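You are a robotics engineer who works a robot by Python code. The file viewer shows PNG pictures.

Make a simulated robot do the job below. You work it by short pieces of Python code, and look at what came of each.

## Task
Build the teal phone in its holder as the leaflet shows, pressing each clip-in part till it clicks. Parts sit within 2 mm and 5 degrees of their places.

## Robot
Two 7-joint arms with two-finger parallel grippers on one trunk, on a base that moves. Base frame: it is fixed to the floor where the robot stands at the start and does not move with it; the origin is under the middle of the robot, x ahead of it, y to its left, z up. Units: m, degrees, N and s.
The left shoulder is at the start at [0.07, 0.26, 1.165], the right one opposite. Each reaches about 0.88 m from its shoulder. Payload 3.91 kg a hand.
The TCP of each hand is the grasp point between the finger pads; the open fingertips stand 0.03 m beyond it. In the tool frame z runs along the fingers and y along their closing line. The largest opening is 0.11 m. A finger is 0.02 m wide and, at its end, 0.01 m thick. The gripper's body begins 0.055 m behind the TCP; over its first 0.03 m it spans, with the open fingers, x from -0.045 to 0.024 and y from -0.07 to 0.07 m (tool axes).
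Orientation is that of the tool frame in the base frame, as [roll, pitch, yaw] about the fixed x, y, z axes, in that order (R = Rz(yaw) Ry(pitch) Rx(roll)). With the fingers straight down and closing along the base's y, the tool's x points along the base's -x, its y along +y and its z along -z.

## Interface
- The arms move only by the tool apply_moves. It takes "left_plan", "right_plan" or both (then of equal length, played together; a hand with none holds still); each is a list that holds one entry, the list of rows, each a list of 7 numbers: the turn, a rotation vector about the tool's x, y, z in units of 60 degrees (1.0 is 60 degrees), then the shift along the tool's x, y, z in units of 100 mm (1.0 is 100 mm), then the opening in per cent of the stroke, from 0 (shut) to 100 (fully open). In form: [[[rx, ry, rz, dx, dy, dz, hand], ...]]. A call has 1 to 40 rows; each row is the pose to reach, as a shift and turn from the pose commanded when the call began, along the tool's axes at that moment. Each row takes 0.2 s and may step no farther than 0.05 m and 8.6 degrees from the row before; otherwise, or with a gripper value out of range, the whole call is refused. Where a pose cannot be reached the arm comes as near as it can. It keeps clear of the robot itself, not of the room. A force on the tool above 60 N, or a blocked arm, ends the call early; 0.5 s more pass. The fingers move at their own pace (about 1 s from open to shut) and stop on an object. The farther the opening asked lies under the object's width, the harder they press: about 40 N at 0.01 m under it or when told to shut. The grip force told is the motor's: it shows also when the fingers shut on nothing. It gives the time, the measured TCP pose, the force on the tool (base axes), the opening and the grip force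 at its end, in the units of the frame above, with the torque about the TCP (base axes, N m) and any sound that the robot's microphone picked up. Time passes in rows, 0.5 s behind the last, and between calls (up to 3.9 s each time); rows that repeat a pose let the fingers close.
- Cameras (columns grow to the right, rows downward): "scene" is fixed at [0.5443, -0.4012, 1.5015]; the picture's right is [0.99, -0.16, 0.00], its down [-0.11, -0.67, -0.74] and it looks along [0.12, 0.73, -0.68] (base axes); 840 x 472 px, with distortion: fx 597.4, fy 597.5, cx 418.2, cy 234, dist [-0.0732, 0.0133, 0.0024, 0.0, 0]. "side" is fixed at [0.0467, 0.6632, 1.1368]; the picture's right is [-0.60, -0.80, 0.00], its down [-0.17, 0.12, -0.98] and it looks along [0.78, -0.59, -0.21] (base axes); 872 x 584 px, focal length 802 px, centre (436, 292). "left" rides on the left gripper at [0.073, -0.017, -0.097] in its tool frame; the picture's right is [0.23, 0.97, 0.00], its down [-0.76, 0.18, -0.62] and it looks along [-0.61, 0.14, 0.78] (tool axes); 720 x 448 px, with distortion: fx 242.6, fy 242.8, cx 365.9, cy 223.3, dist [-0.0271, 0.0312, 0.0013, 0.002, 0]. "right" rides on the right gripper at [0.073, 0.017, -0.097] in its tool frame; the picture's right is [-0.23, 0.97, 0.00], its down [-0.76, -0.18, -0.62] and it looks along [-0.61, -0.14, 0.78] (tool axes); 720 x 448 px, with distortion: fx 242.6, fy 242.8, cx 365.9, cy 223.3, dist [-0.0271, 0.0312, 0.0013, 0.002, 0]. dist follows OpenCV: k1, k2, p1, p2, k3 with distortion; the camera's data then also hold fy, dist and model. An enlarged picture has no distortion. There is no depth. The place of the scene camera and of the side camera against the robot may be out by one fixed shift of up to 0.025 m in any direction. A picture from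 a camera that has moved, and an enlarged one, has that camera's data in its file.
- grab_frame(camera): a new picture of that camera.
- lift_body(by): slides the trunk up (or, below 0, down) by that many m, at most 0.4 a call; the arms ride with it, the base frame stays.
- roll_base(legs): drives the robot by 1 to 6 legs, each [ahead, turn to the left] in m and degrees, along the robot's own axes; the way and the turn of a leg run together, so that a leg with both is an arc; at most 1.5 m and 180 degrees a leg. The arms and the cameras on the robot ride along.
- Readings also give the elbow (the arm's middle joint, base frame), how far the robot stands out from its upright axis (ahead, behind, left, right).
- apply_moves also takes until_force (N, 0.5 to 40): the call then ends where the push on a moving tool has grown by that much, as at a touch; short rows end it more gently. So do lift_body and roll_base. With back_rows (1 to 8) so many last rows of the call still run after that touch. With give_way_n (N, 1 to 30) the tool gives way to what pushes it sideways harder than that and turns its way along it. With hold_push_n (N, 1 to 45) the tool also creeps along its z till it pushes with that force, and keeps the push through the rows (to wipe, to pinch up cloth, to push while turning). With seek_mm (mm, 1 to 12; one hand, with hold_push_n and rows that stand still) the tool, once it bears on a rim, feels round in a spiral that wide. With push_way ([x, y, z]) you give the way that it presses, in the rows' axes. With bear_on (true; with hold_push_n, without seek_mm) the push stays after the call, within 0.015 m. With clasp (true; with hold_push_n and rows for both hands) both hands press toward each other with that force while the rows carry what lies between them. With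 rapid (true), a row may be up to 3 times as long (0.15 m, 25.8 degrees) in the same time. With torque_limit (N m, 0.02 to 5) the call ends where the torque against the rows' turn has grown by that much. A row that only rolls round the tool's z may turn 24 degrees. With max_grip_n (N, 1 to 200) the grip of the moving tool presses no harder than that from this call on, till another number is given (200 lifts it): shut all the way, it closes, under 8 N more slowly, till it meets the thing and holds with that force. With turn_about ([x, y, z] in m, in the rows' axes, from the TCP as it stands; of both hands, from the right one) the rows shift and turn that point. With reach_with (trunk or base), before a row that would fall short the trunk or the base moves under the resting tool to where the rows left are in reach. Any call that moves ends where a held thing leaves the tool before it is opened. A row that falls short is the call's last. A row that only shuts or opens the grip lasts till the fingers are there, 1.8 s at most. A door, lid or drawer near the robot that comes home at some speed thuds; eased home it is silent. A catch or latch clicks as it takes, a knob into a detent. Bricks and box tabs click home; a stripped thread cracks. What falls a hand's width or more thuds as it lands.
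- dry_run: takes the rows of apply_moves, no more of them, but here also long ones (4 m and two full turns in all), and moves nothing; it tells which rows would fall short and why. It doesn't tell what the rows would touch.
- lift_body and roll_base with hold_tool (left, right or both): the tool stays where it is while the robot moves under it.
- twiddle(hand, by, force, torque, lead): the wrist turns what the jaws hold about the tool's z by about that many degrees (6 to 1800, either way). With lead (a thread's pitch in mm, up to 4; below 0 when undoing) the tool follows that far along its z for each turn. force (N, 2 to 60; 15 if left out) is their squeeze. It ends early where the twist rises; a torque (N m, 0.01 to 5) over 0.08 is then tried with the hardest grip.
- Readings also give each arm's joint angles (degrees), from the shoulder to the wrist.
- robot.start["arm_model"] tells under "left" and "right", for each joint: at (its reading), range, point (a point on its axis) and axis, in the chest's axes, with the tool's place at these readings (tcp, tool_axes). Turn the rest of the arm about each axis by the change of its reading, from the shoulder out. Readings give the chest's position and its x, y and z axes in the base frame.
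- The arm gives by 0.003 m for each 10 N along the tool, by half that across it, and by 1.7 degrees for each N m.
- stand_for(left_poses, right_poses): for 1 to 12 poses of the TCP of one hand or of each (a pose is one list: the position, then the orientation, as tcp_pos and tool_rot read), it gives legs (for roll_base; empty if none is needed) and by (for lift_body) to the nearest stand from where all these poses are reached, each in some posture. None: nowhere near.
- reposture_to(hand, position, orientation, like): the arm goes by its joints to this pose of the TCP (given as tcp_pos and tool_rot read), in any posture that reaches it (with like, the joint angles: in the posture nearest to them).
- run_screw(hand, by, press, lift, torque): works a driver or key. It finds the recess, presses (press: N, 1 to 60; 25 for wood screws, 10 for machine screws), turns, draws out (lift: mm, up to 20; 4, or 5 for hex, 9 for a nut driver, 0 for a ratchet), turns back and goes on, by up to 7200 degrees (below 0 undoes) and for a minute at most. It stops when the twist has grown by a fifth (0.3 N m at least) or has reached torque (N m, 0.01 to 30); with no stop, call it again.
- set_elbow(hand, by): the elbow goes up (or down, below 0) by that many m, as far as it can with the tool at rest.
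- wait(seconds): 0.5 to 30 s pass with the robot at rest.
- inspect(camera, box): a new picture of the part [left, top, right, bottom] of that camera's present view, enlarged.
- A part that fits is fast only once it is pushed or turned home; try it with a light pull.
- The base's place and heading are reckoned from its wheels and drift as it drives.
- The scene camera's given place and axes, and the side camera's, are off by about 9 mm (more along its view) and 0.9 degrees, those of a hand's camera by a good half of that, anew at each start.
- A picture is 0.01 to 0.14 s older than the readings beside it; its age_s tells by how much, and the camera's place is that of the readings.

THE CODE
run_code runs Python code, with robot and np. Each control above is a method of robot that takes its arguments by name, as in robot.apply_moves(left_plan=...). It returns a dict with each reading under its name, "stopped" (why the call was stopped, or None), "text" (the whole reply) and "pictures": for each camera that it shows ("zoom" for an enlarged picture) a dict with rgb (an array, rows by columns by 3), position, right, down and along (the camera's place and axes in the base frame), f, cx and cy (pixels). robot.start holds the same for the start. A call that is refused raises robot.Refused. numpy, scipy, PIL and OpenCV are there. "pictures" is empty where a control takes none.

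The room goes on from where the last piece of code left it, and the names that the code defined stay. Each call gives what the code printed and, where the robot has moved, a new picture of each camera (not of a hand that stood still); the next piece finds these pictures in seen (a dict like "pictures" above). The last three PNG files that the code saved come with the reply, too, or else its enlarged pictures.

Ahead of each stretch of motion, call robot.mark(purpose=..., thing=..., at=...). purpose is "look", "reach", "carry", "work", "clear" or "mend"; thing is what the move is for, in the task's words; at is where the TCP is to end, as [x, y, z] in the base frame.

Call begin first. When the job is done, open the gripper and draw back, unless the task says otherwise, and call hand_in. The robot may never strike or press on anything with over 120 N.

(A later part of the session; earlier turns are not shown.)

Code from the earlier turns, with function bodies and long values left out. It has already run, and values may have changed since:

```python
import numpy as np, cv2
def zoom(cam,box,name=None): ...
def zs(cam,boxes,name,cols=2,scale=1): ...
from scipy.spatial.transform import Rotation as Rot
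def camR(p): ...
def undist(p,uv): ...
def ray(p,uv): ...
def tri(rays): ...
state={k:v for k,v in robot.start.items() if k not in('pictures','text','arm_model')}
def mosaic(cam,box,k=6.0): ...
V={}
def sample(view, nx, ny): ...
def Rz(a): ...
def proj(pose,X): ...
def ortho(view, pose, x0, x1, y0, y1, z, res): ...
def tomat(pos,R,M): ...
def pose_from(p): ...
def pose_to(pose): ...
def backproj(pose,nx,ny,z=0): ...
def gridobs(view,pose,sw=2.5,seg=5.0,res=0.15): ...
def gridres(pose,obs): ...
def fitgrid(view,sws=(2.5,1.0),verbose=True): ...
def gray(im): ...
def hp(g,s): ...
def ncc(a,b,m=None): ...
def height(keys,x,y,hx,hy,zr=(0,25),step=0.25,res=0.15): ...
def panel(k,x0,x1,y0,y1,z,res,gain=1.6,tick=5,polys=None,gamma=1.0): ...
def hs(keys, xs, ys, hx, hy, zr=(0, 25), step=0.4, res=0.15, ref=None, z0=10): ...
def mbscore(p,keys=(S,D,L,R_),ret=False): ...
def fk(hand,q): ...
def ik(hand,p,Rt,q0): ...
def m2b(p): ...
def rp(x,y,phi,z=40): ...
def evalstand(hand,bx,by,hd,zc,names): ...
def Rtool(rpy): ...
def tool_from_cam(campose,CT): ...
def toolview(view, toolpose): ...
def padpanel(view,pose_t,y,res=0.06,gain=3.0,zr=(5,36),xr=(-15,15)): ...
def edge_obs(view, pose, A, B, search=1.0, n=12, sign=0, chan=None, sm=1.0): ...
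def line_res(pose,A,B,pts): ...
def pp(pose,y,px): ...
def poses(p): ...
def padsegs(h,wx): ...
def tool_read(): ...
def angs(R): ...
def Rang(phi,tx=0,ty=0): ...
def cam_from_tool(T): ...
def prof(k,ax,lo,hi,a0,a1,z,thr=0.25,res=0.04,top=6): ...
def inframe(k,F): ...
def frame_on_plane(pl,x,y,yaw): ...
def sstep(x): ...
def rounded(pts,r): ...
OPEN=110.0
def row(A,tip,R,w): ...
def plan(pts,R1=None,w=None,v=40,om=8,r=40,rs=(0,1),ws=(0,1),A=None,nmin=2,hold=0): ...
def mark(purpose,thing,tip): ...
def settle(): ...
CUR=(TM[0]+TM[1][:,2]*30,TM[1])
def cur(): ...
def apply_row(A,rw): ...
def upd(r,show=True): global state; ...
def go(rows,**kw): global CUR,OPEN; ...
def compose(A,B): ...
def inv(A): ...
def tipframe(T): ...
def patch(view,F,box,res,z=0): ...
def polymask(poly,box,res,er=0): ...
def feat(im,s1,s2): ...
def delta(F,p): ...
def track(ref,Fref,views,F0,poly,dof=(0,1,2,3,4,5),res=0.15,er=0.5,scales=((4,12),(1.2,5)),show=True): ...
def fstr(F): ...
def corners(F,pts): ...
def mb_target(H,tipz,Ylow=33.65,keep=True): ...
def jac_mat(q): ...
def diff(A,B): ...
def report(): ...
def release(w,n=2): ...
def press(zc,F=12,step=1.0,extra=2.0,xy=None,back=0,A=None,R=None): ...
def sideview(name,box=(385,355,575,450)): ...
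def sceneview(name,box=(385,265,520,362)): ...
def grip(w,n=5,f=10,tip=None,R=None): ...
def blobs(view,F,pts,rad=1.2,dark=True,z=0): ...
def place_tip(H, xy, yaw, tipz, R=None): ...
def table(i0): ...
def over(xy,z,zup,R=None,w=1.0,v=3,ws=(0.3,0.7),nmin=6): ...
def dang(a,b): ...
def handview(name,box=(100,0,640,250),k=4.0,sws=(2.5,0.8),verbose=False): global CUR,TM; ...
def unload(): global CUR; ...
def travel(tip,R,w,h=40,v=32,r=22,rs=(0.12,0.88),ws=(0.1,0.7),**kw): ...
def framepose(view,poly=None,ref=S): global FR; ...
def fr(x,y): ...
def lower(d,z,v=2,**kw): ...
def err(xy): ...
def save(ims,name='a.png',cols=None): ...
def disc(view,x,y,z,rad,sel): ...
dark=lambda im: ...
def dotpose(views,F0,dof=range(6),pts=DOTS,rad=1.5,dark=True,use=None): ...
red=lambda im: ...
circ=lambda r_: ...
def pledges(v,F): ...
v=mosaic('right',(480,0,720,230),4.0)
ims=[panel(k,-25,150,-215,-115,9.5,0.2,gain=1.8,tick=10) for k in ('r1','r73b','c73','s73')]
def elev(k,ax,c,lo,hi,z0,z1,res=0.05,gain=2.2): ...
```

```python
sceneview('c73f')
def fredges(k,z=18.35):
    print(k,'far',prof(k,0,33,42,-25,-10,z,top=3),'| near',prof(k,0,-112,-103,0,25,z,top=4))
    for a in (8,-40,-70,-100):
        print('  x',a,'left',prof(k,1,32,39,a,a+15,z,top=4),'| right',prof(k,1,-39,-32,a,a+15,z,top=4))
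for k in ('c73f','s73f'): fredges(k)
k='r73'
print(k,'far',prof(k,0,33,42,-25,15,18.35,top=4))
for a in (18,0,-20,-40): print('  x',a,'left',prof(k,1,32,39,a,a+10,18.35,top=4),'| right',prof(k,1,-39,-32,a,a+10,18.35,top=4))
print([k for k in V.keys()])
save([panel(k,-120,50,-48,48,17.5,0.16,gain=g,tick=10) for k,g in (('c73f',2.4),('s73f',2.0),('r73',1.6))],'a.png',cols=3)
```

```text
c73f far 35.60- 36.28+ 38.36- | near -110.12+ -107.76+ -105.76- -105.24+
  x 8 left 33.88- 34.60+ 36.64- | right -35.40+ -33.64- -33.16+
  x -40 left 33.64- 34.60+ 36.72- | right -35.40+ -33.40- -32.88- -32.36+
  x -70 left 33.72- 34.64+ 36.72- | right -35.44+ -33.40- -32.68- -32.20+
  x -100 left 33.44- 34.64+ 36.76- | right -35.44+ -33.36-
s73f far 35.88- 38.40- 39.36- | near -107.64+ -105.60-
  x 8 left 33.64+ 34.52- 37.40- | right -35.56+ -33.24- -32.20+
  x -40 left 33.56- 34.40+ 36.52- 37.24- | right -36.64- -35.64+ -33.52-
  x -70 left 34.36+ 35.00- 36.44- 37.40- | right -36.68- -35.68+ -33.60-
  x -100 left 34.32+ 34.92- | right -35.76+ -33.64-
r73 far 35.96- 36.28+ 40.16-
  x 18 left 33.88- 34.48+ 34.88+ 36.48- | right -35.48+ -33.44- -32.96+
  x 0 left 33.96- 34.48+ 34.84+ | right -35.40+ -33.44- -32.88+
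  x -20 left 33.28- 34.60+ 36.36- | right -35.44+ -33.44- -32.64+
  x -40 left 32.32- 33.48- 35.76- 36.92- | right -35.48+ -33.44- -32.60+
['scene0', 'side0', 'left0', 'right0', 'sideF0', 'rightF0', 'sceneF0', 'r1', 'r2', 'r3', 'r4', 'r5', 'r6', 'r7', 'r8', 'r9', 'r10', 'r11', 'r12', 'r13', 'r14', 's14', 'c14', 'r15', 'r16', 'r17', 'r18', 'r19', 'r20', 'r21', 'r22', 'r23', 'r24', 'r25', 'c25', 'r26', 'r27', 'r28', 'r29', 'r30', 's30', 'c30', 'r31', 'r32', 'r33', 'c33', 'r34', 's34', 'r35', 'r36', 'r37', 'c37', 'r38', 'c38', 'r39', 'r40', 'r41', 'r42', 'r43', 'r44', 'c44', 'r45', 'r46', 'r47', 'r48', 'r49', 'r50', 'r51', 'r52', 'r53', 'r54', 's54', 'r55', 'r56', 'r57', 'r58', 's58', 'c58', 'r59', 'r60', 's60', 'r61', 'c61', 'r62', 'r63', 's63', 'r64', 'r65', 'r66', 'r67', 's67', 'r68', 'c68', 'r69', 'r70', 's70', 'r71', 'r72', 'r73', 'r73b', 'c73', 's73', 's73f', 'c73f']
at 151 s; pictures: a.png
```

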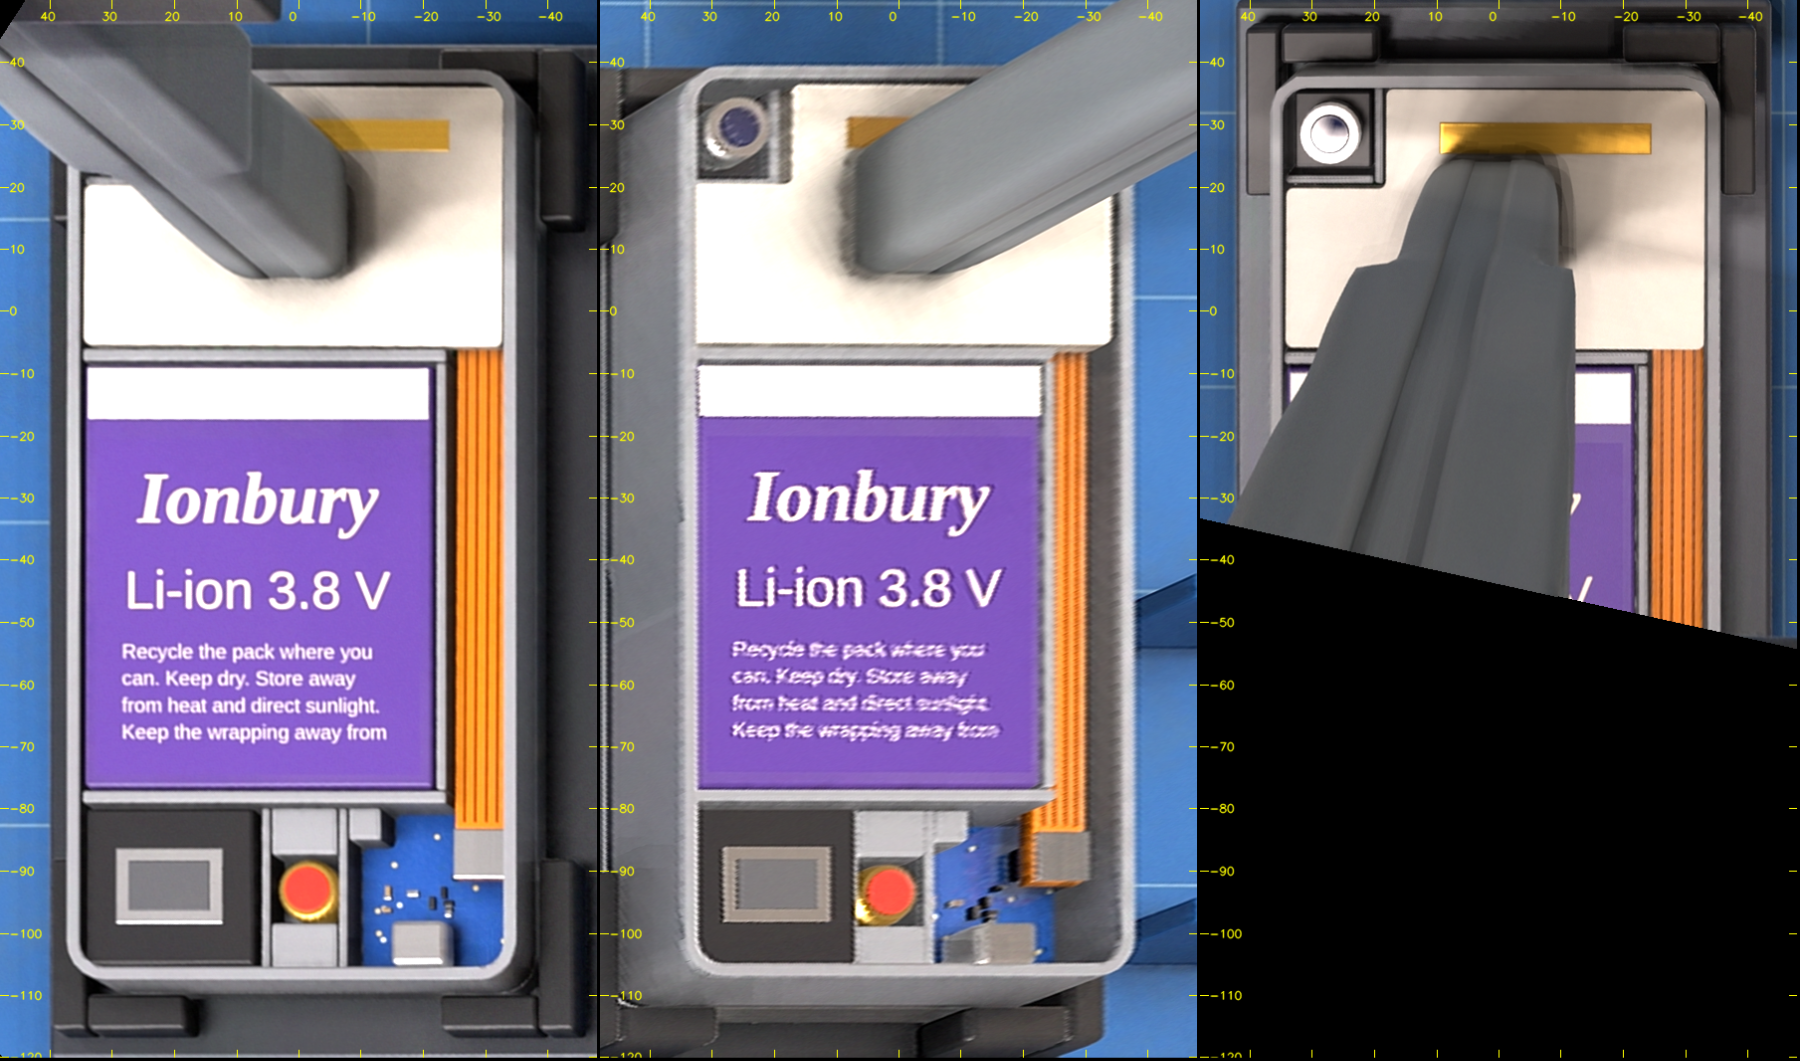

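```python
FRC=np.array([-34.72,0.55])
CV0=(np.array([62.05,-164.8,9.5]),np.eye(3))
unload()
mark('reach','teal back cover',[62,-164.8,5])
r=travel([62,-164.8,13],Rang(-180),86,h=38,v=28,r=18,ws=(0.1,0.65),max_grip_n=200)
handview('r74',box=(0,0,640,260))
save([panel('r74',0,150,-220,-110,9.5,0.15,gain=1.6,tick=10),panel('r74',-120,50,-48,48,17.5,0.17,gain=1.8,tick=10)],'a.png')
```

```text
rows 12
t 153.7 read tip [  61.3 -166.9    9.5] w 0.0861 grip 0.1 F [0.4, -0.6, 0.0] M [-0.02, -0.02, -0.01] | stopped: None | []
Traceback (most recent call last):
  File "code109", line 6, in <module>
    handview('r74',box=(0,0,640,260))
    ~~~~~~~~^^^^^^^^^^^^^^^^^^^^^^^^^
  File "code52", line 6, in handview
    fitgrid(v,sws,verbose)
    ~~~~~~~^^^^^^^^^^^^^^^
  File "code7", line 53, in fitgrid
    J=r.jac; cov=np.linalg.inv(J.T@J)*np.median(np.abs(r.fun))**2*2.2
                 ~~~~~~~~~~~~~^^^^^^^
numpy.linalg.LinAlgError: Singular matrix
at 154 s; pictures: scene, right, side, 1252_zoom.png, 1253_zoom.png, 1254_zoom.png
```

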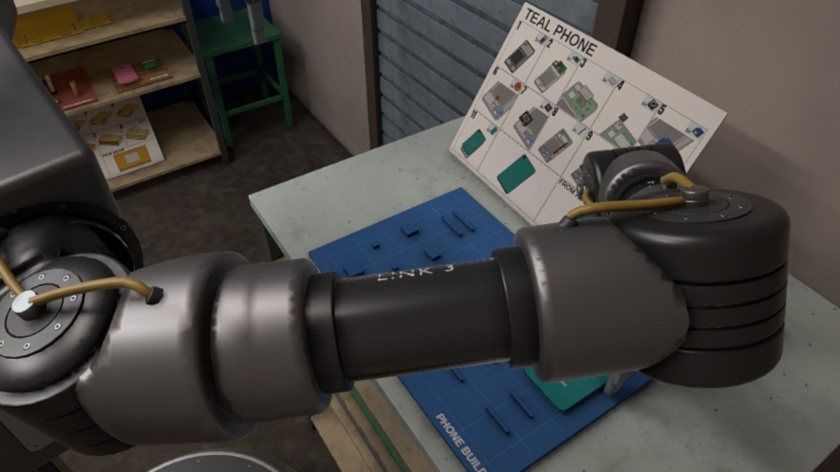

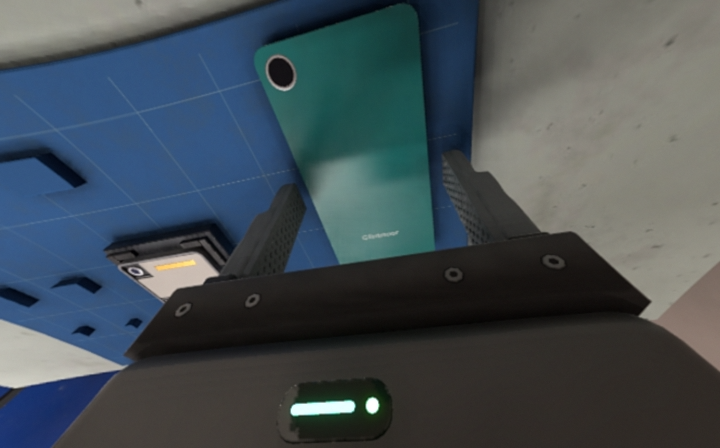

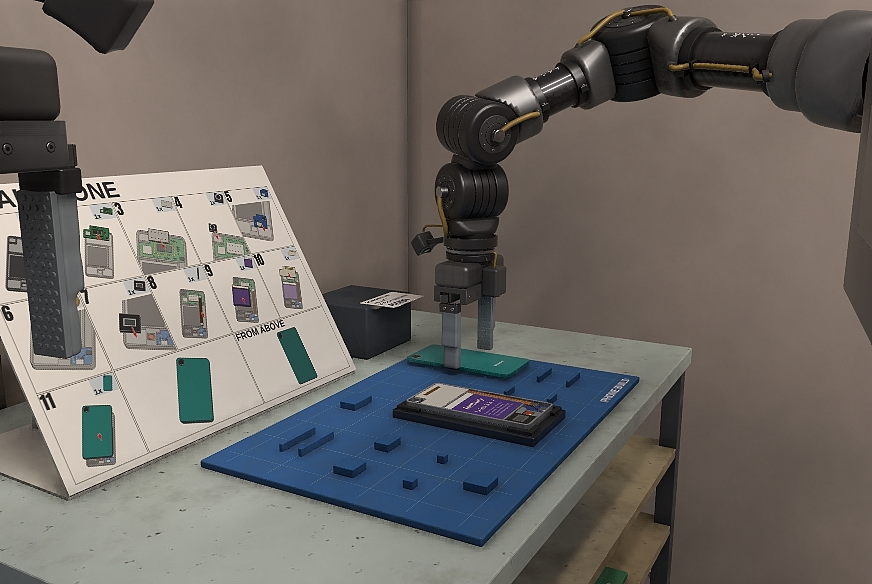

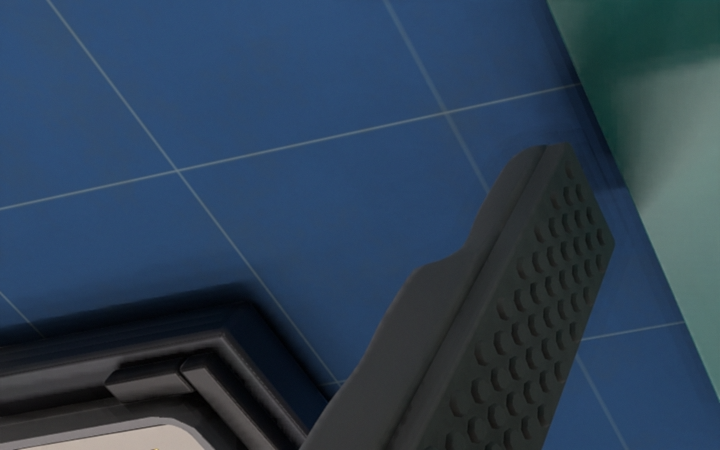

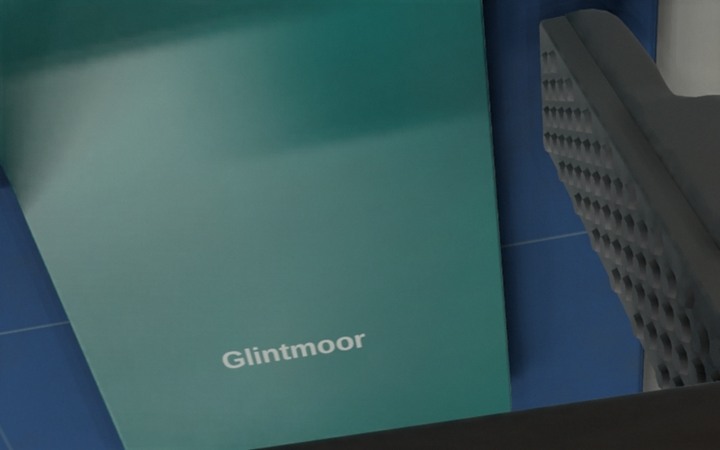

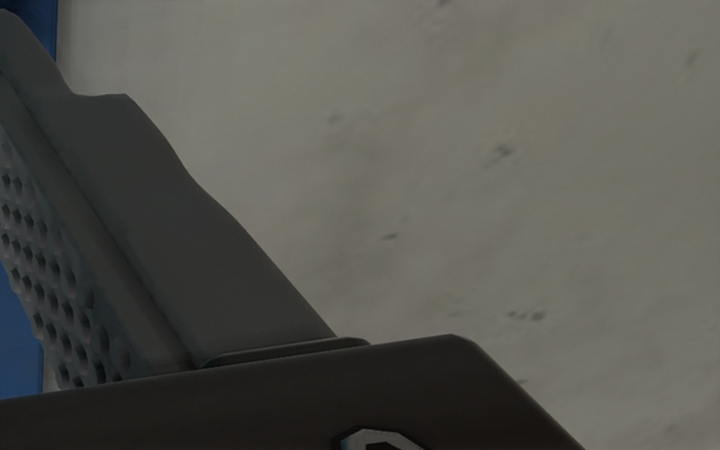

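```python
CURexp=CUR
p,R=tool_read(); CUR=(p+R[:,2]*30,CURexp[1])
handview('r74',box=(0,0,640,260),sws=(4,2,0.8),verbose=True)
k='r74'
for a in (0,20,85,110): print(a,'left',prof(k,1,-131,-124,a,a+12,9.5,top=3),'| right',prof(k,1,-206,-199,a,a+12,9.5,top=3))
print('far',prof(k,0,133,140,-150,-137,9.5,top=2),prof(k,0,133,140,-192,-180,9.5,top=2))
save([panel('r74',-10,150,-220,-110,9.5,0.17,gain=1.6,tick=10),panel('r74',-110,50,-48,48,17.5,0.17,gain=1.8,tick=10)],'a.png')
```

```text
right 158 mad 0.01 pos [ 130.2  -182.02  141.05] sd [0.01 0.01 0.01]
r74 n 158 mad 0.010 TIP [  60.78 -166.05   10.12] ang [179.94  -0.06  -0.06]  minus expected [-0.48  0.89  0.61] [-0.06 -0.06 -0.06]
0 left -127.68- | right -202.48+
20 left -127.64- | right -202.48+
85 left -127.60- | right -202.48+ -202.12+
110 left -127.52- | right -202.52+
far 136.40- 136.80- 136.84-
at 154 s; pictures: a.png
```

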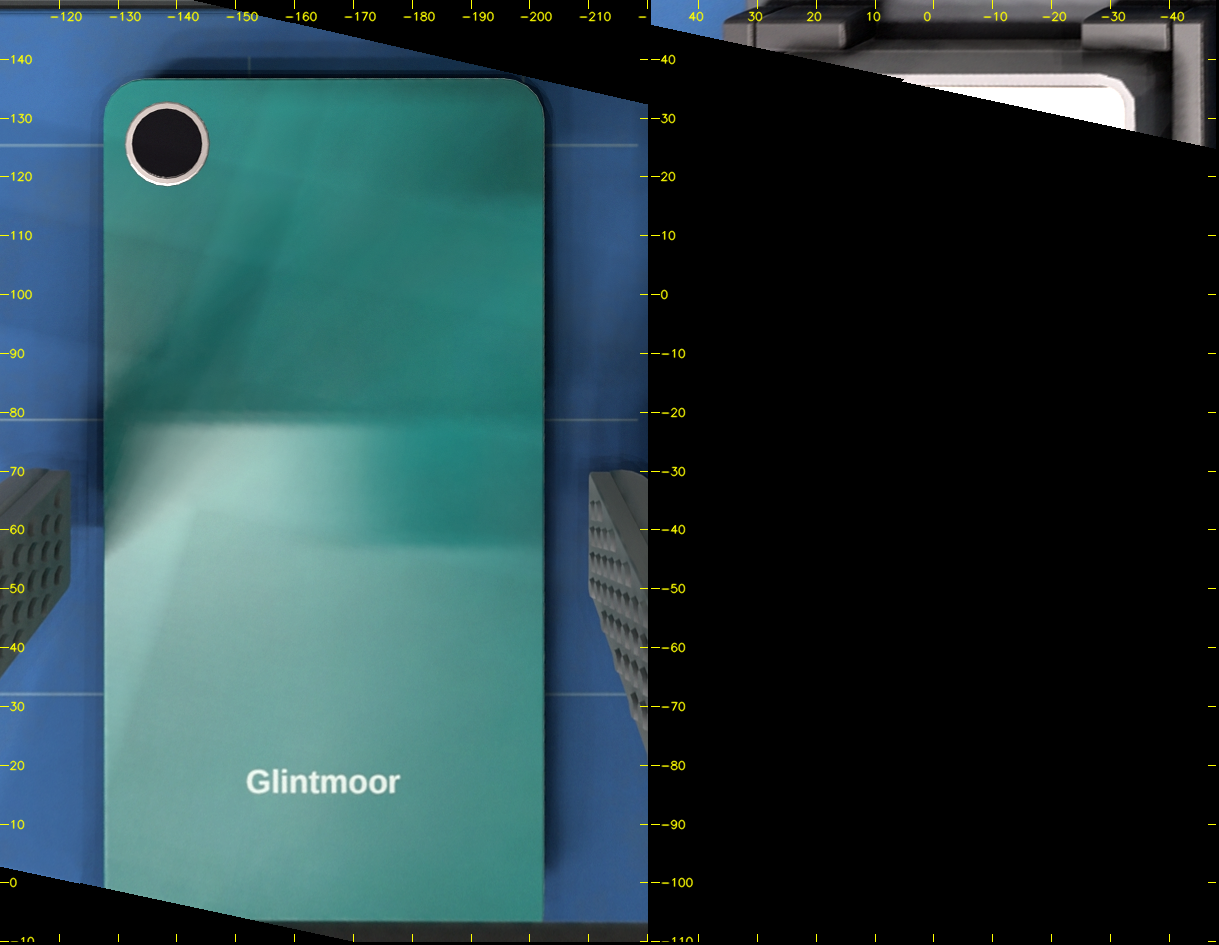

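```python
CV0=(np.array([62.3,-165.05,9.5]),Rz(0.03))
def cvedges(k,F):
    x,y,z=F[0]
    for a in (-55,-40,23,48): print('  ',a,'left',prof(k,1,y+35,y+40,x+a,x+a+12,z,top=2),'| right',prof(k,1,y-40,y-35,x+a,x+a+12,z,top=2))
    print('   far',prof(k,0,x+72,x+77,y+15,y+28,z,top=2),'|',prof(k,0,x+72,x+77,y-27,y-15,z,top=2))
r=grip(71.5,n=8,f=12,tip=[61.7,-165.25,4.9],R=CUR[1])
handview('r75',box=(0,0,640,270))
CVOUT=[(74.5,37.5),(74.5,-37.5),(-58,-37.5),(-58,37.5)]
cvedges('r75',CV0)
save([panel('r75',-10,150,-220,-110,9.5,0.17,gain=1.6,tick=10),zoom('side',[395,325,545,390])['rgb']],'a.png')
```

```text
t 155.6 read tip [  62. -166.    4.] w 0.075 grip 8.0 F [0.1, 0.3, 0.6] M [0.02, -0.03, 0.01] | stopped: None | ['right_mean force: [-0.05, -0.17, 0.09]']
r75 n 153 mad 0.016 TIP [  62.39 -164.7     4.63] ang [179.9   -0.09  -0.02]  minus expected [ 0.69  0.55 -0.27] [-0.04 -0.03  0.04]
   -55 left -127.29- | right -202.25+
   -40 left -127.29- | right -202.25+
   23 left -127.33- | right -202.33+ -201.97+
   48 left -127.21- | right -202.37+
   far 136.58- 137.02- | 136.98-
at 156 s; pictures: scene, right, side, a.png
```

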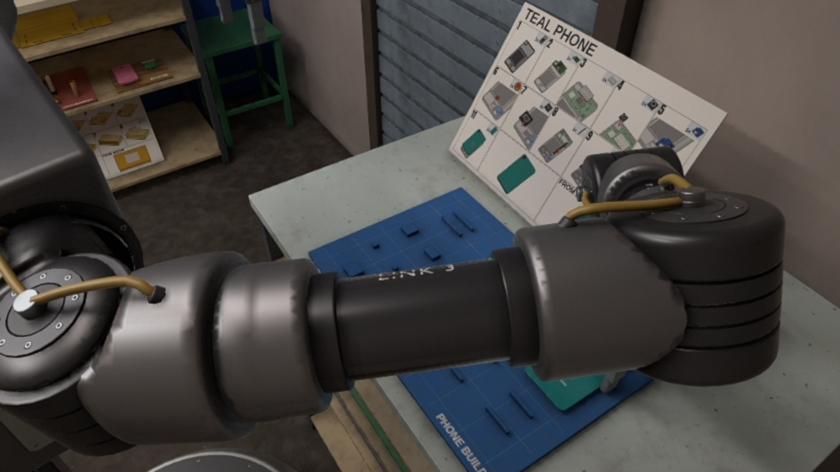

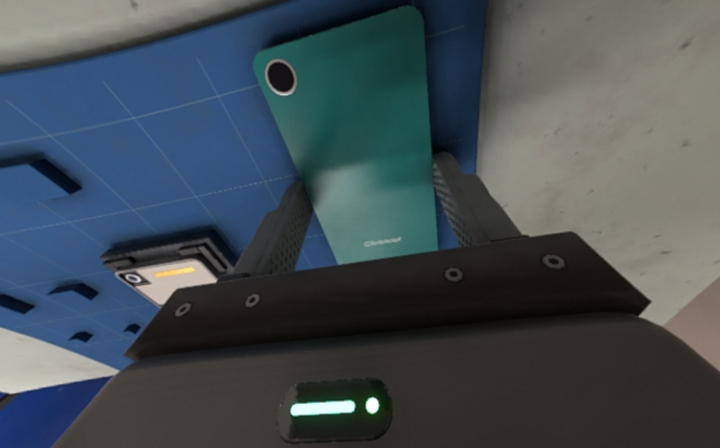

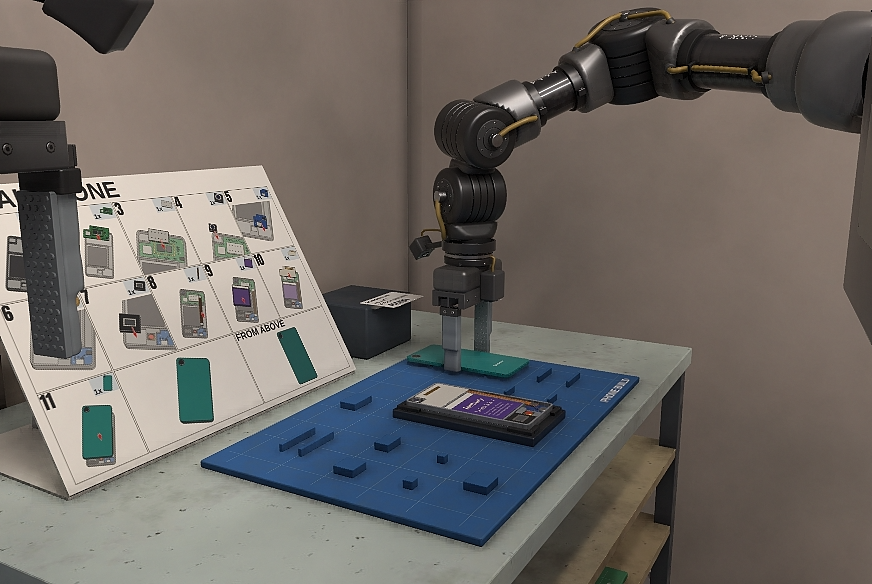

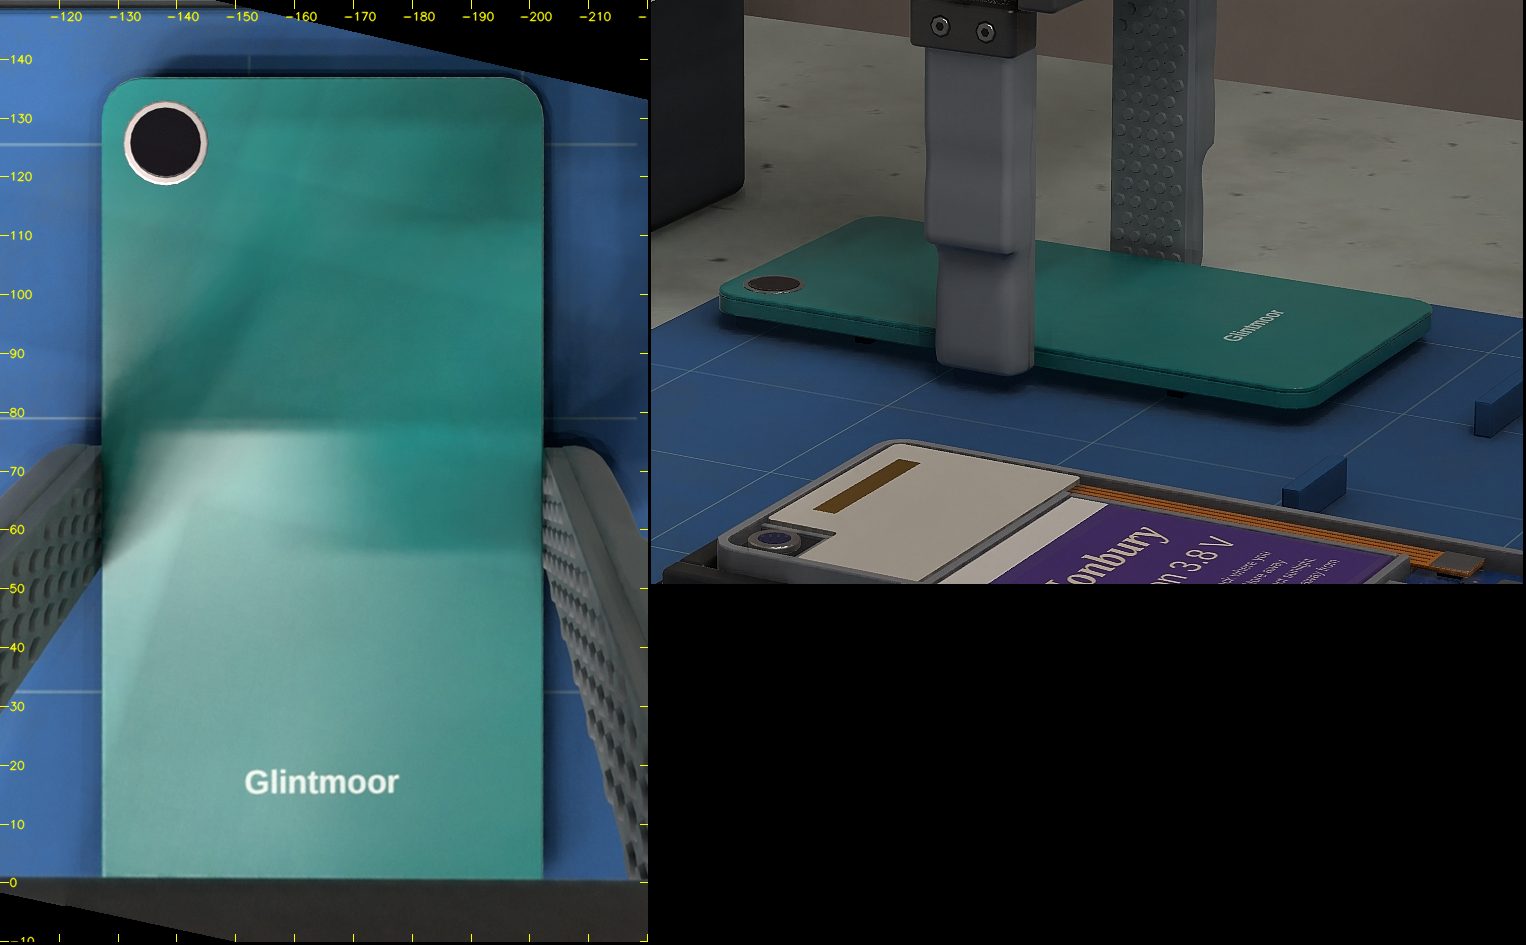

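```python
CVg=(np.array([62.5,-164.8,9.55]),Rz(0.0))
HELD=compose(inv(CUR),CVg); print(HELD[0])
sideview('s75')
fredges('s73f'); fredges('s75')
for k in ('s73f','s75'):
    print(k,'plate near edge',prof(k,0,-10,-3,-20,25,17.8,top=5),' gold',prof(k,0,23,33,3,8,17.8,top=3))
save([panel(k,-120,50,-48,48,17.8,0.16,gain=2.0,tick=10) for k in ('s73f','s75')],'a.png',cols=2)
save([zoom('side',[400,372,490,422])['rgb'],zoom('side',[480,385,570,440])['rgb']],'b.png')
```

```text
[ 0.11647386  0.10814898 -4.91678867]
s73f far 35.88- 38.40- 39.36- | near -107.64+ -105.60-
  x 8 left 33.64+ 34.52- 37.40- | right -35.56+ -33.24- -32.20+
  x -40 left 33.56- 34.40+ 36.52- 37.24- | right -36.64- -35.64+ -33.52-
  x -70 left 34.36+ 35.00- 36.44- 37.40- | right -36.68- -35.68+ -33.60-
  x -100 left 34.32+ 34.92- | right -35.76+ -33.64-
s75 far 35.36- 36.44+ 38.48- | near -107.64+ -105.60-
  x 8 left 34.28- 35.32+ 36.28- 37.12- | right -35.80+ -33.52- -32.28+
  x -40 left 33.36- 34.20+ 36.32- 37.08- | right -36.84- -35.84+ -33.72-
  x -70 left 34.24+ 34.88- 36.28- 37.28- | right -36.84- -35.84+ -33.72-
  x -100 left 34.24+ 34.84- | right -35.84+ -33.72-
s73f plate near edge -9.16- -8.08+ -6.20- -5.56+  gold 30.92+
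s75 plate near edge -9.04- -7.96+ -6.08- -5.36+  gold 26.12- 31.12+
at 156 s; pictures: a.png, b.png
```

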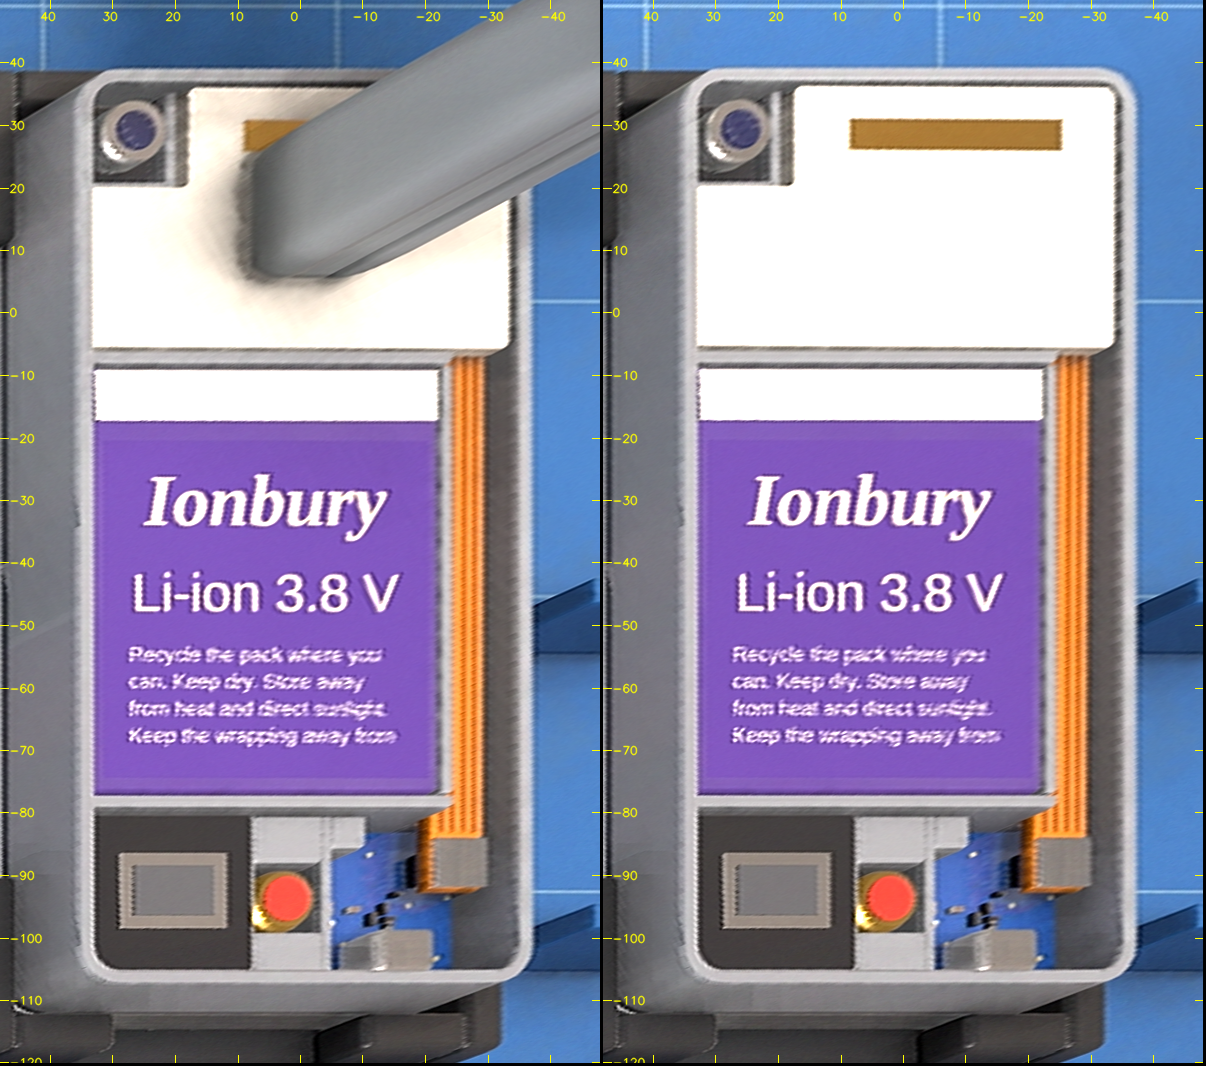

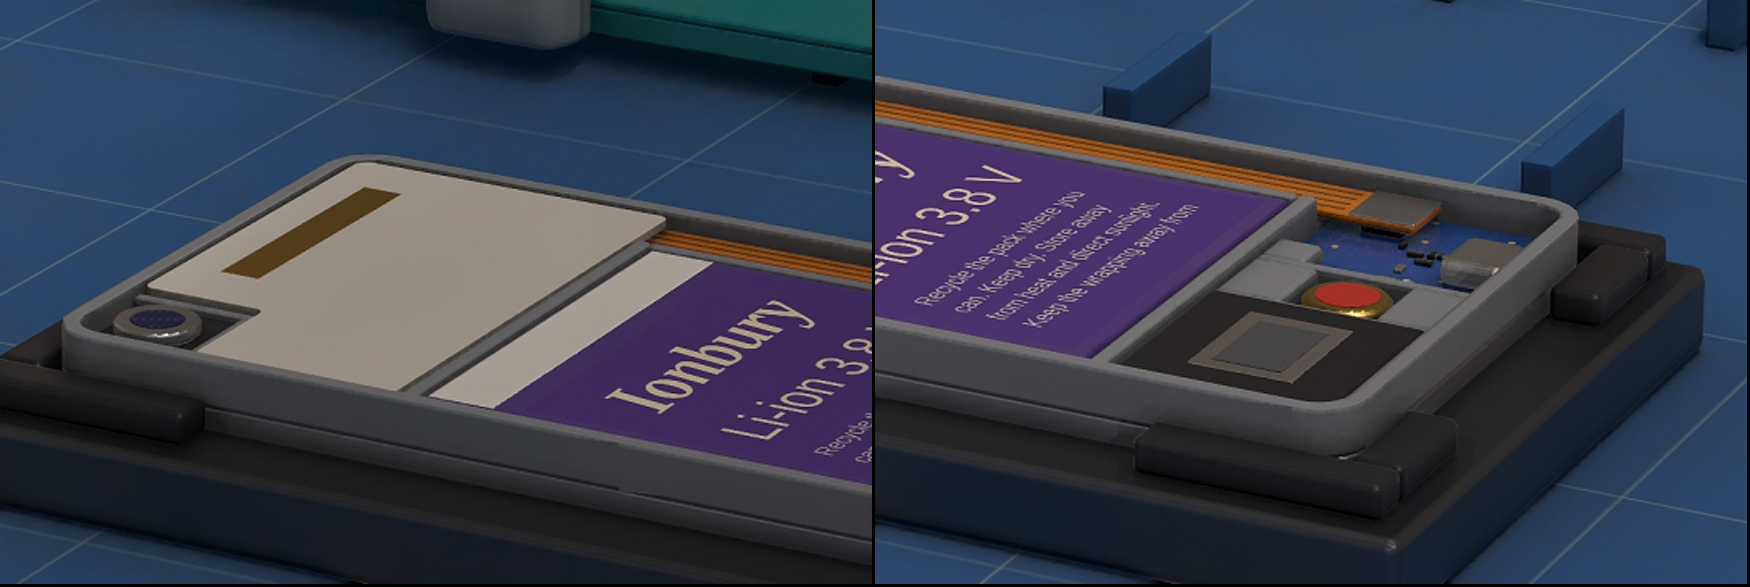

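```python
tip,R=place_tip(HELD,FRC,0,23.5,R=Rang(-180))
print(tip,angs(R))
mark('carry','teal back cover',[tip[0],tip[1],16.5])
r=travel(tip,R,None,h=44,v=22,r=15)
try: handview('r76',box=(60,0,680,270))
except Exception as e:
    print('refit',e); p,R=tool_read(); CUR=(p+R[:,2]*30,CUR[1]); handview('r76',box=(60,0,680,270),sws=(4,2,0.8))
e=err(FRC); F=compose(CUR,HELD); cvedges('r76',F)
save([panel('r76',-105,55,-55,55,F[0][2],0.17,gain=1.6,tick=10),zoom('side',[385,355,575,450])['rgb']],'a.png')
```

```text
[-34.8362796    0.65835782  23.5       ] [179.89718043   0.           0.        ]
rows 15
t 159.1 read tip [-34.7  -0.   25.4] w 0.075 grip 7.8 F [0.0, -0.9, 0.8] M [-0.02, 0.03, -0.02] | stopped: None | []
r76 n 271 mad 0.021 TIP [-33.9    0.69  24.65] ang [179.88   0.6    0.17]  minus expected [0.93 0.03 1.15] [-0.02  0.6   0.17]
part pos [-33.77   0.53  29.57] roll/pitch/yaw [ 0.69  0.19 -0.02] error [ 0.95 -0.02]
   -55 left 37.73+ 38.29- | right -39.15- -36.87+
   -40 left 38.25- | right -36.87+
   23 left 38.05- | right -36.91+
   48 left 38.21- | right -36.95+ -36.71-
   far 40.31- 40.75- | 40.71-
at 159 s; pictures: scene, right, side, a.png
```

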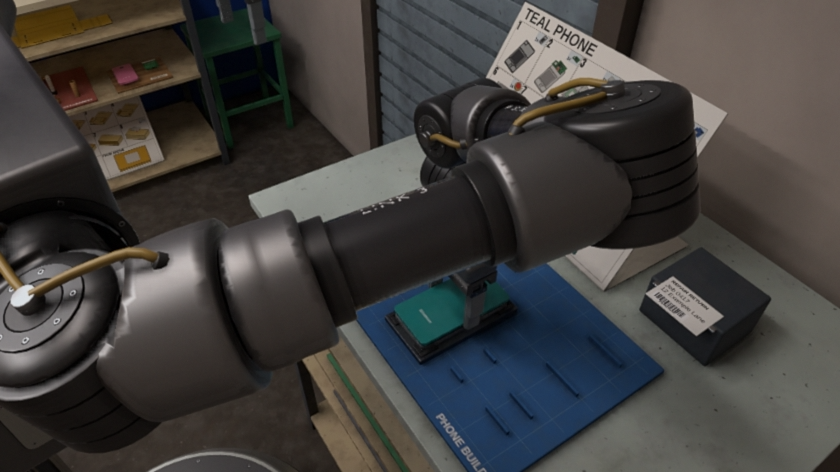

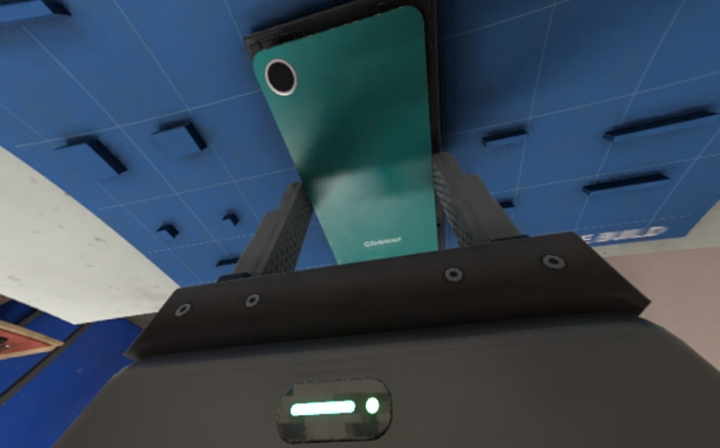

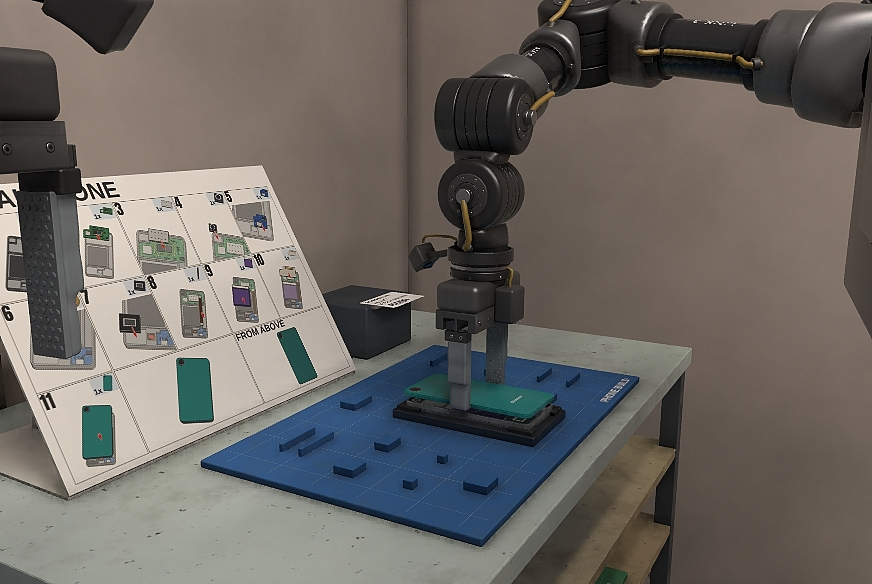

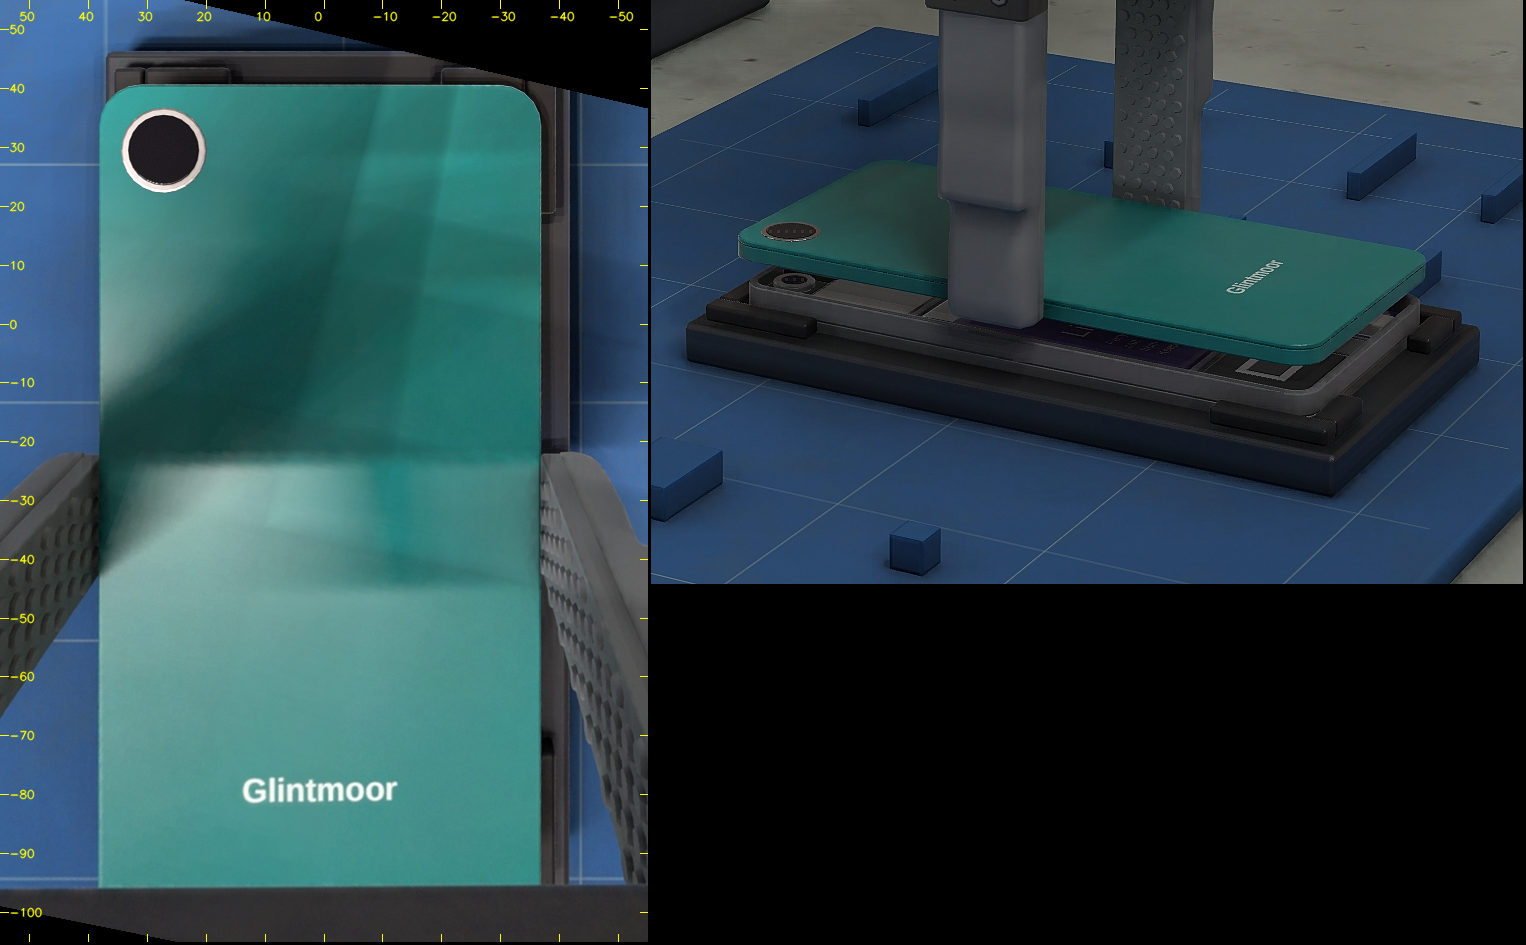

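```python
c=cur()
Rt_=Rot.from_euler('xyz',[-0.4,-0.1,0],degrees=True).as_matrix()@c[1]
tgt=c[0]+[-0.65,-0.05,0]; tgt[2]=20.6
mid=tgt.copy(); mid[2]=c[0][2]-0.4*(c[0][2]-tgt[2])
r=go(plan([mid,tgt],Rt_,v=1.5,r=1,nmin=3))
handview('r77',box=(60,0,680,270))
e=err(FRC); F=compose(CUR,HELD); cvedges('r77',F)
save([zoom('side',[395,375,465,422])['rgb'],zoom('side',[500,385,570,432])['rgb'],zoom('scene',[380,300,460,360])['rgb'],zoom('scene',[460,275,530,330])['rgb']],'a.png',cols=2)
```

```text
t 160.3 read tip [-35.3  -1.   20.3] w 0.075 grip 8.1 F [-0.7, -0.7, -0.8] M [-0.01, 0.0, 0.06] | stopped: None | []
r77 n 261 mad 0.023 TIP [-35.18   0.64  20.51] ang [179.89  -0.11   0.04]  minus expected [-0.62  0.01 -0.09] [ 0.01 -0.3  -0.03]
part pos [-35.06   0.54  25.43] roll/pitch/yaw [-0.01  0.06 -0.01] error [-0.34 -0.01]
   -55 left 38.34- 38.82+ | right -36.94+
   -40 left 38.34- 38.78+ | right -36.94+
   23 left 38.34- 38.78+ | right -36.98+
   48 left 38.14- 38.78+ | right -37.02+
   far 39.02- 39.46- | 39.42-
at 160 s; pictures: scene, right, side, a.png
```

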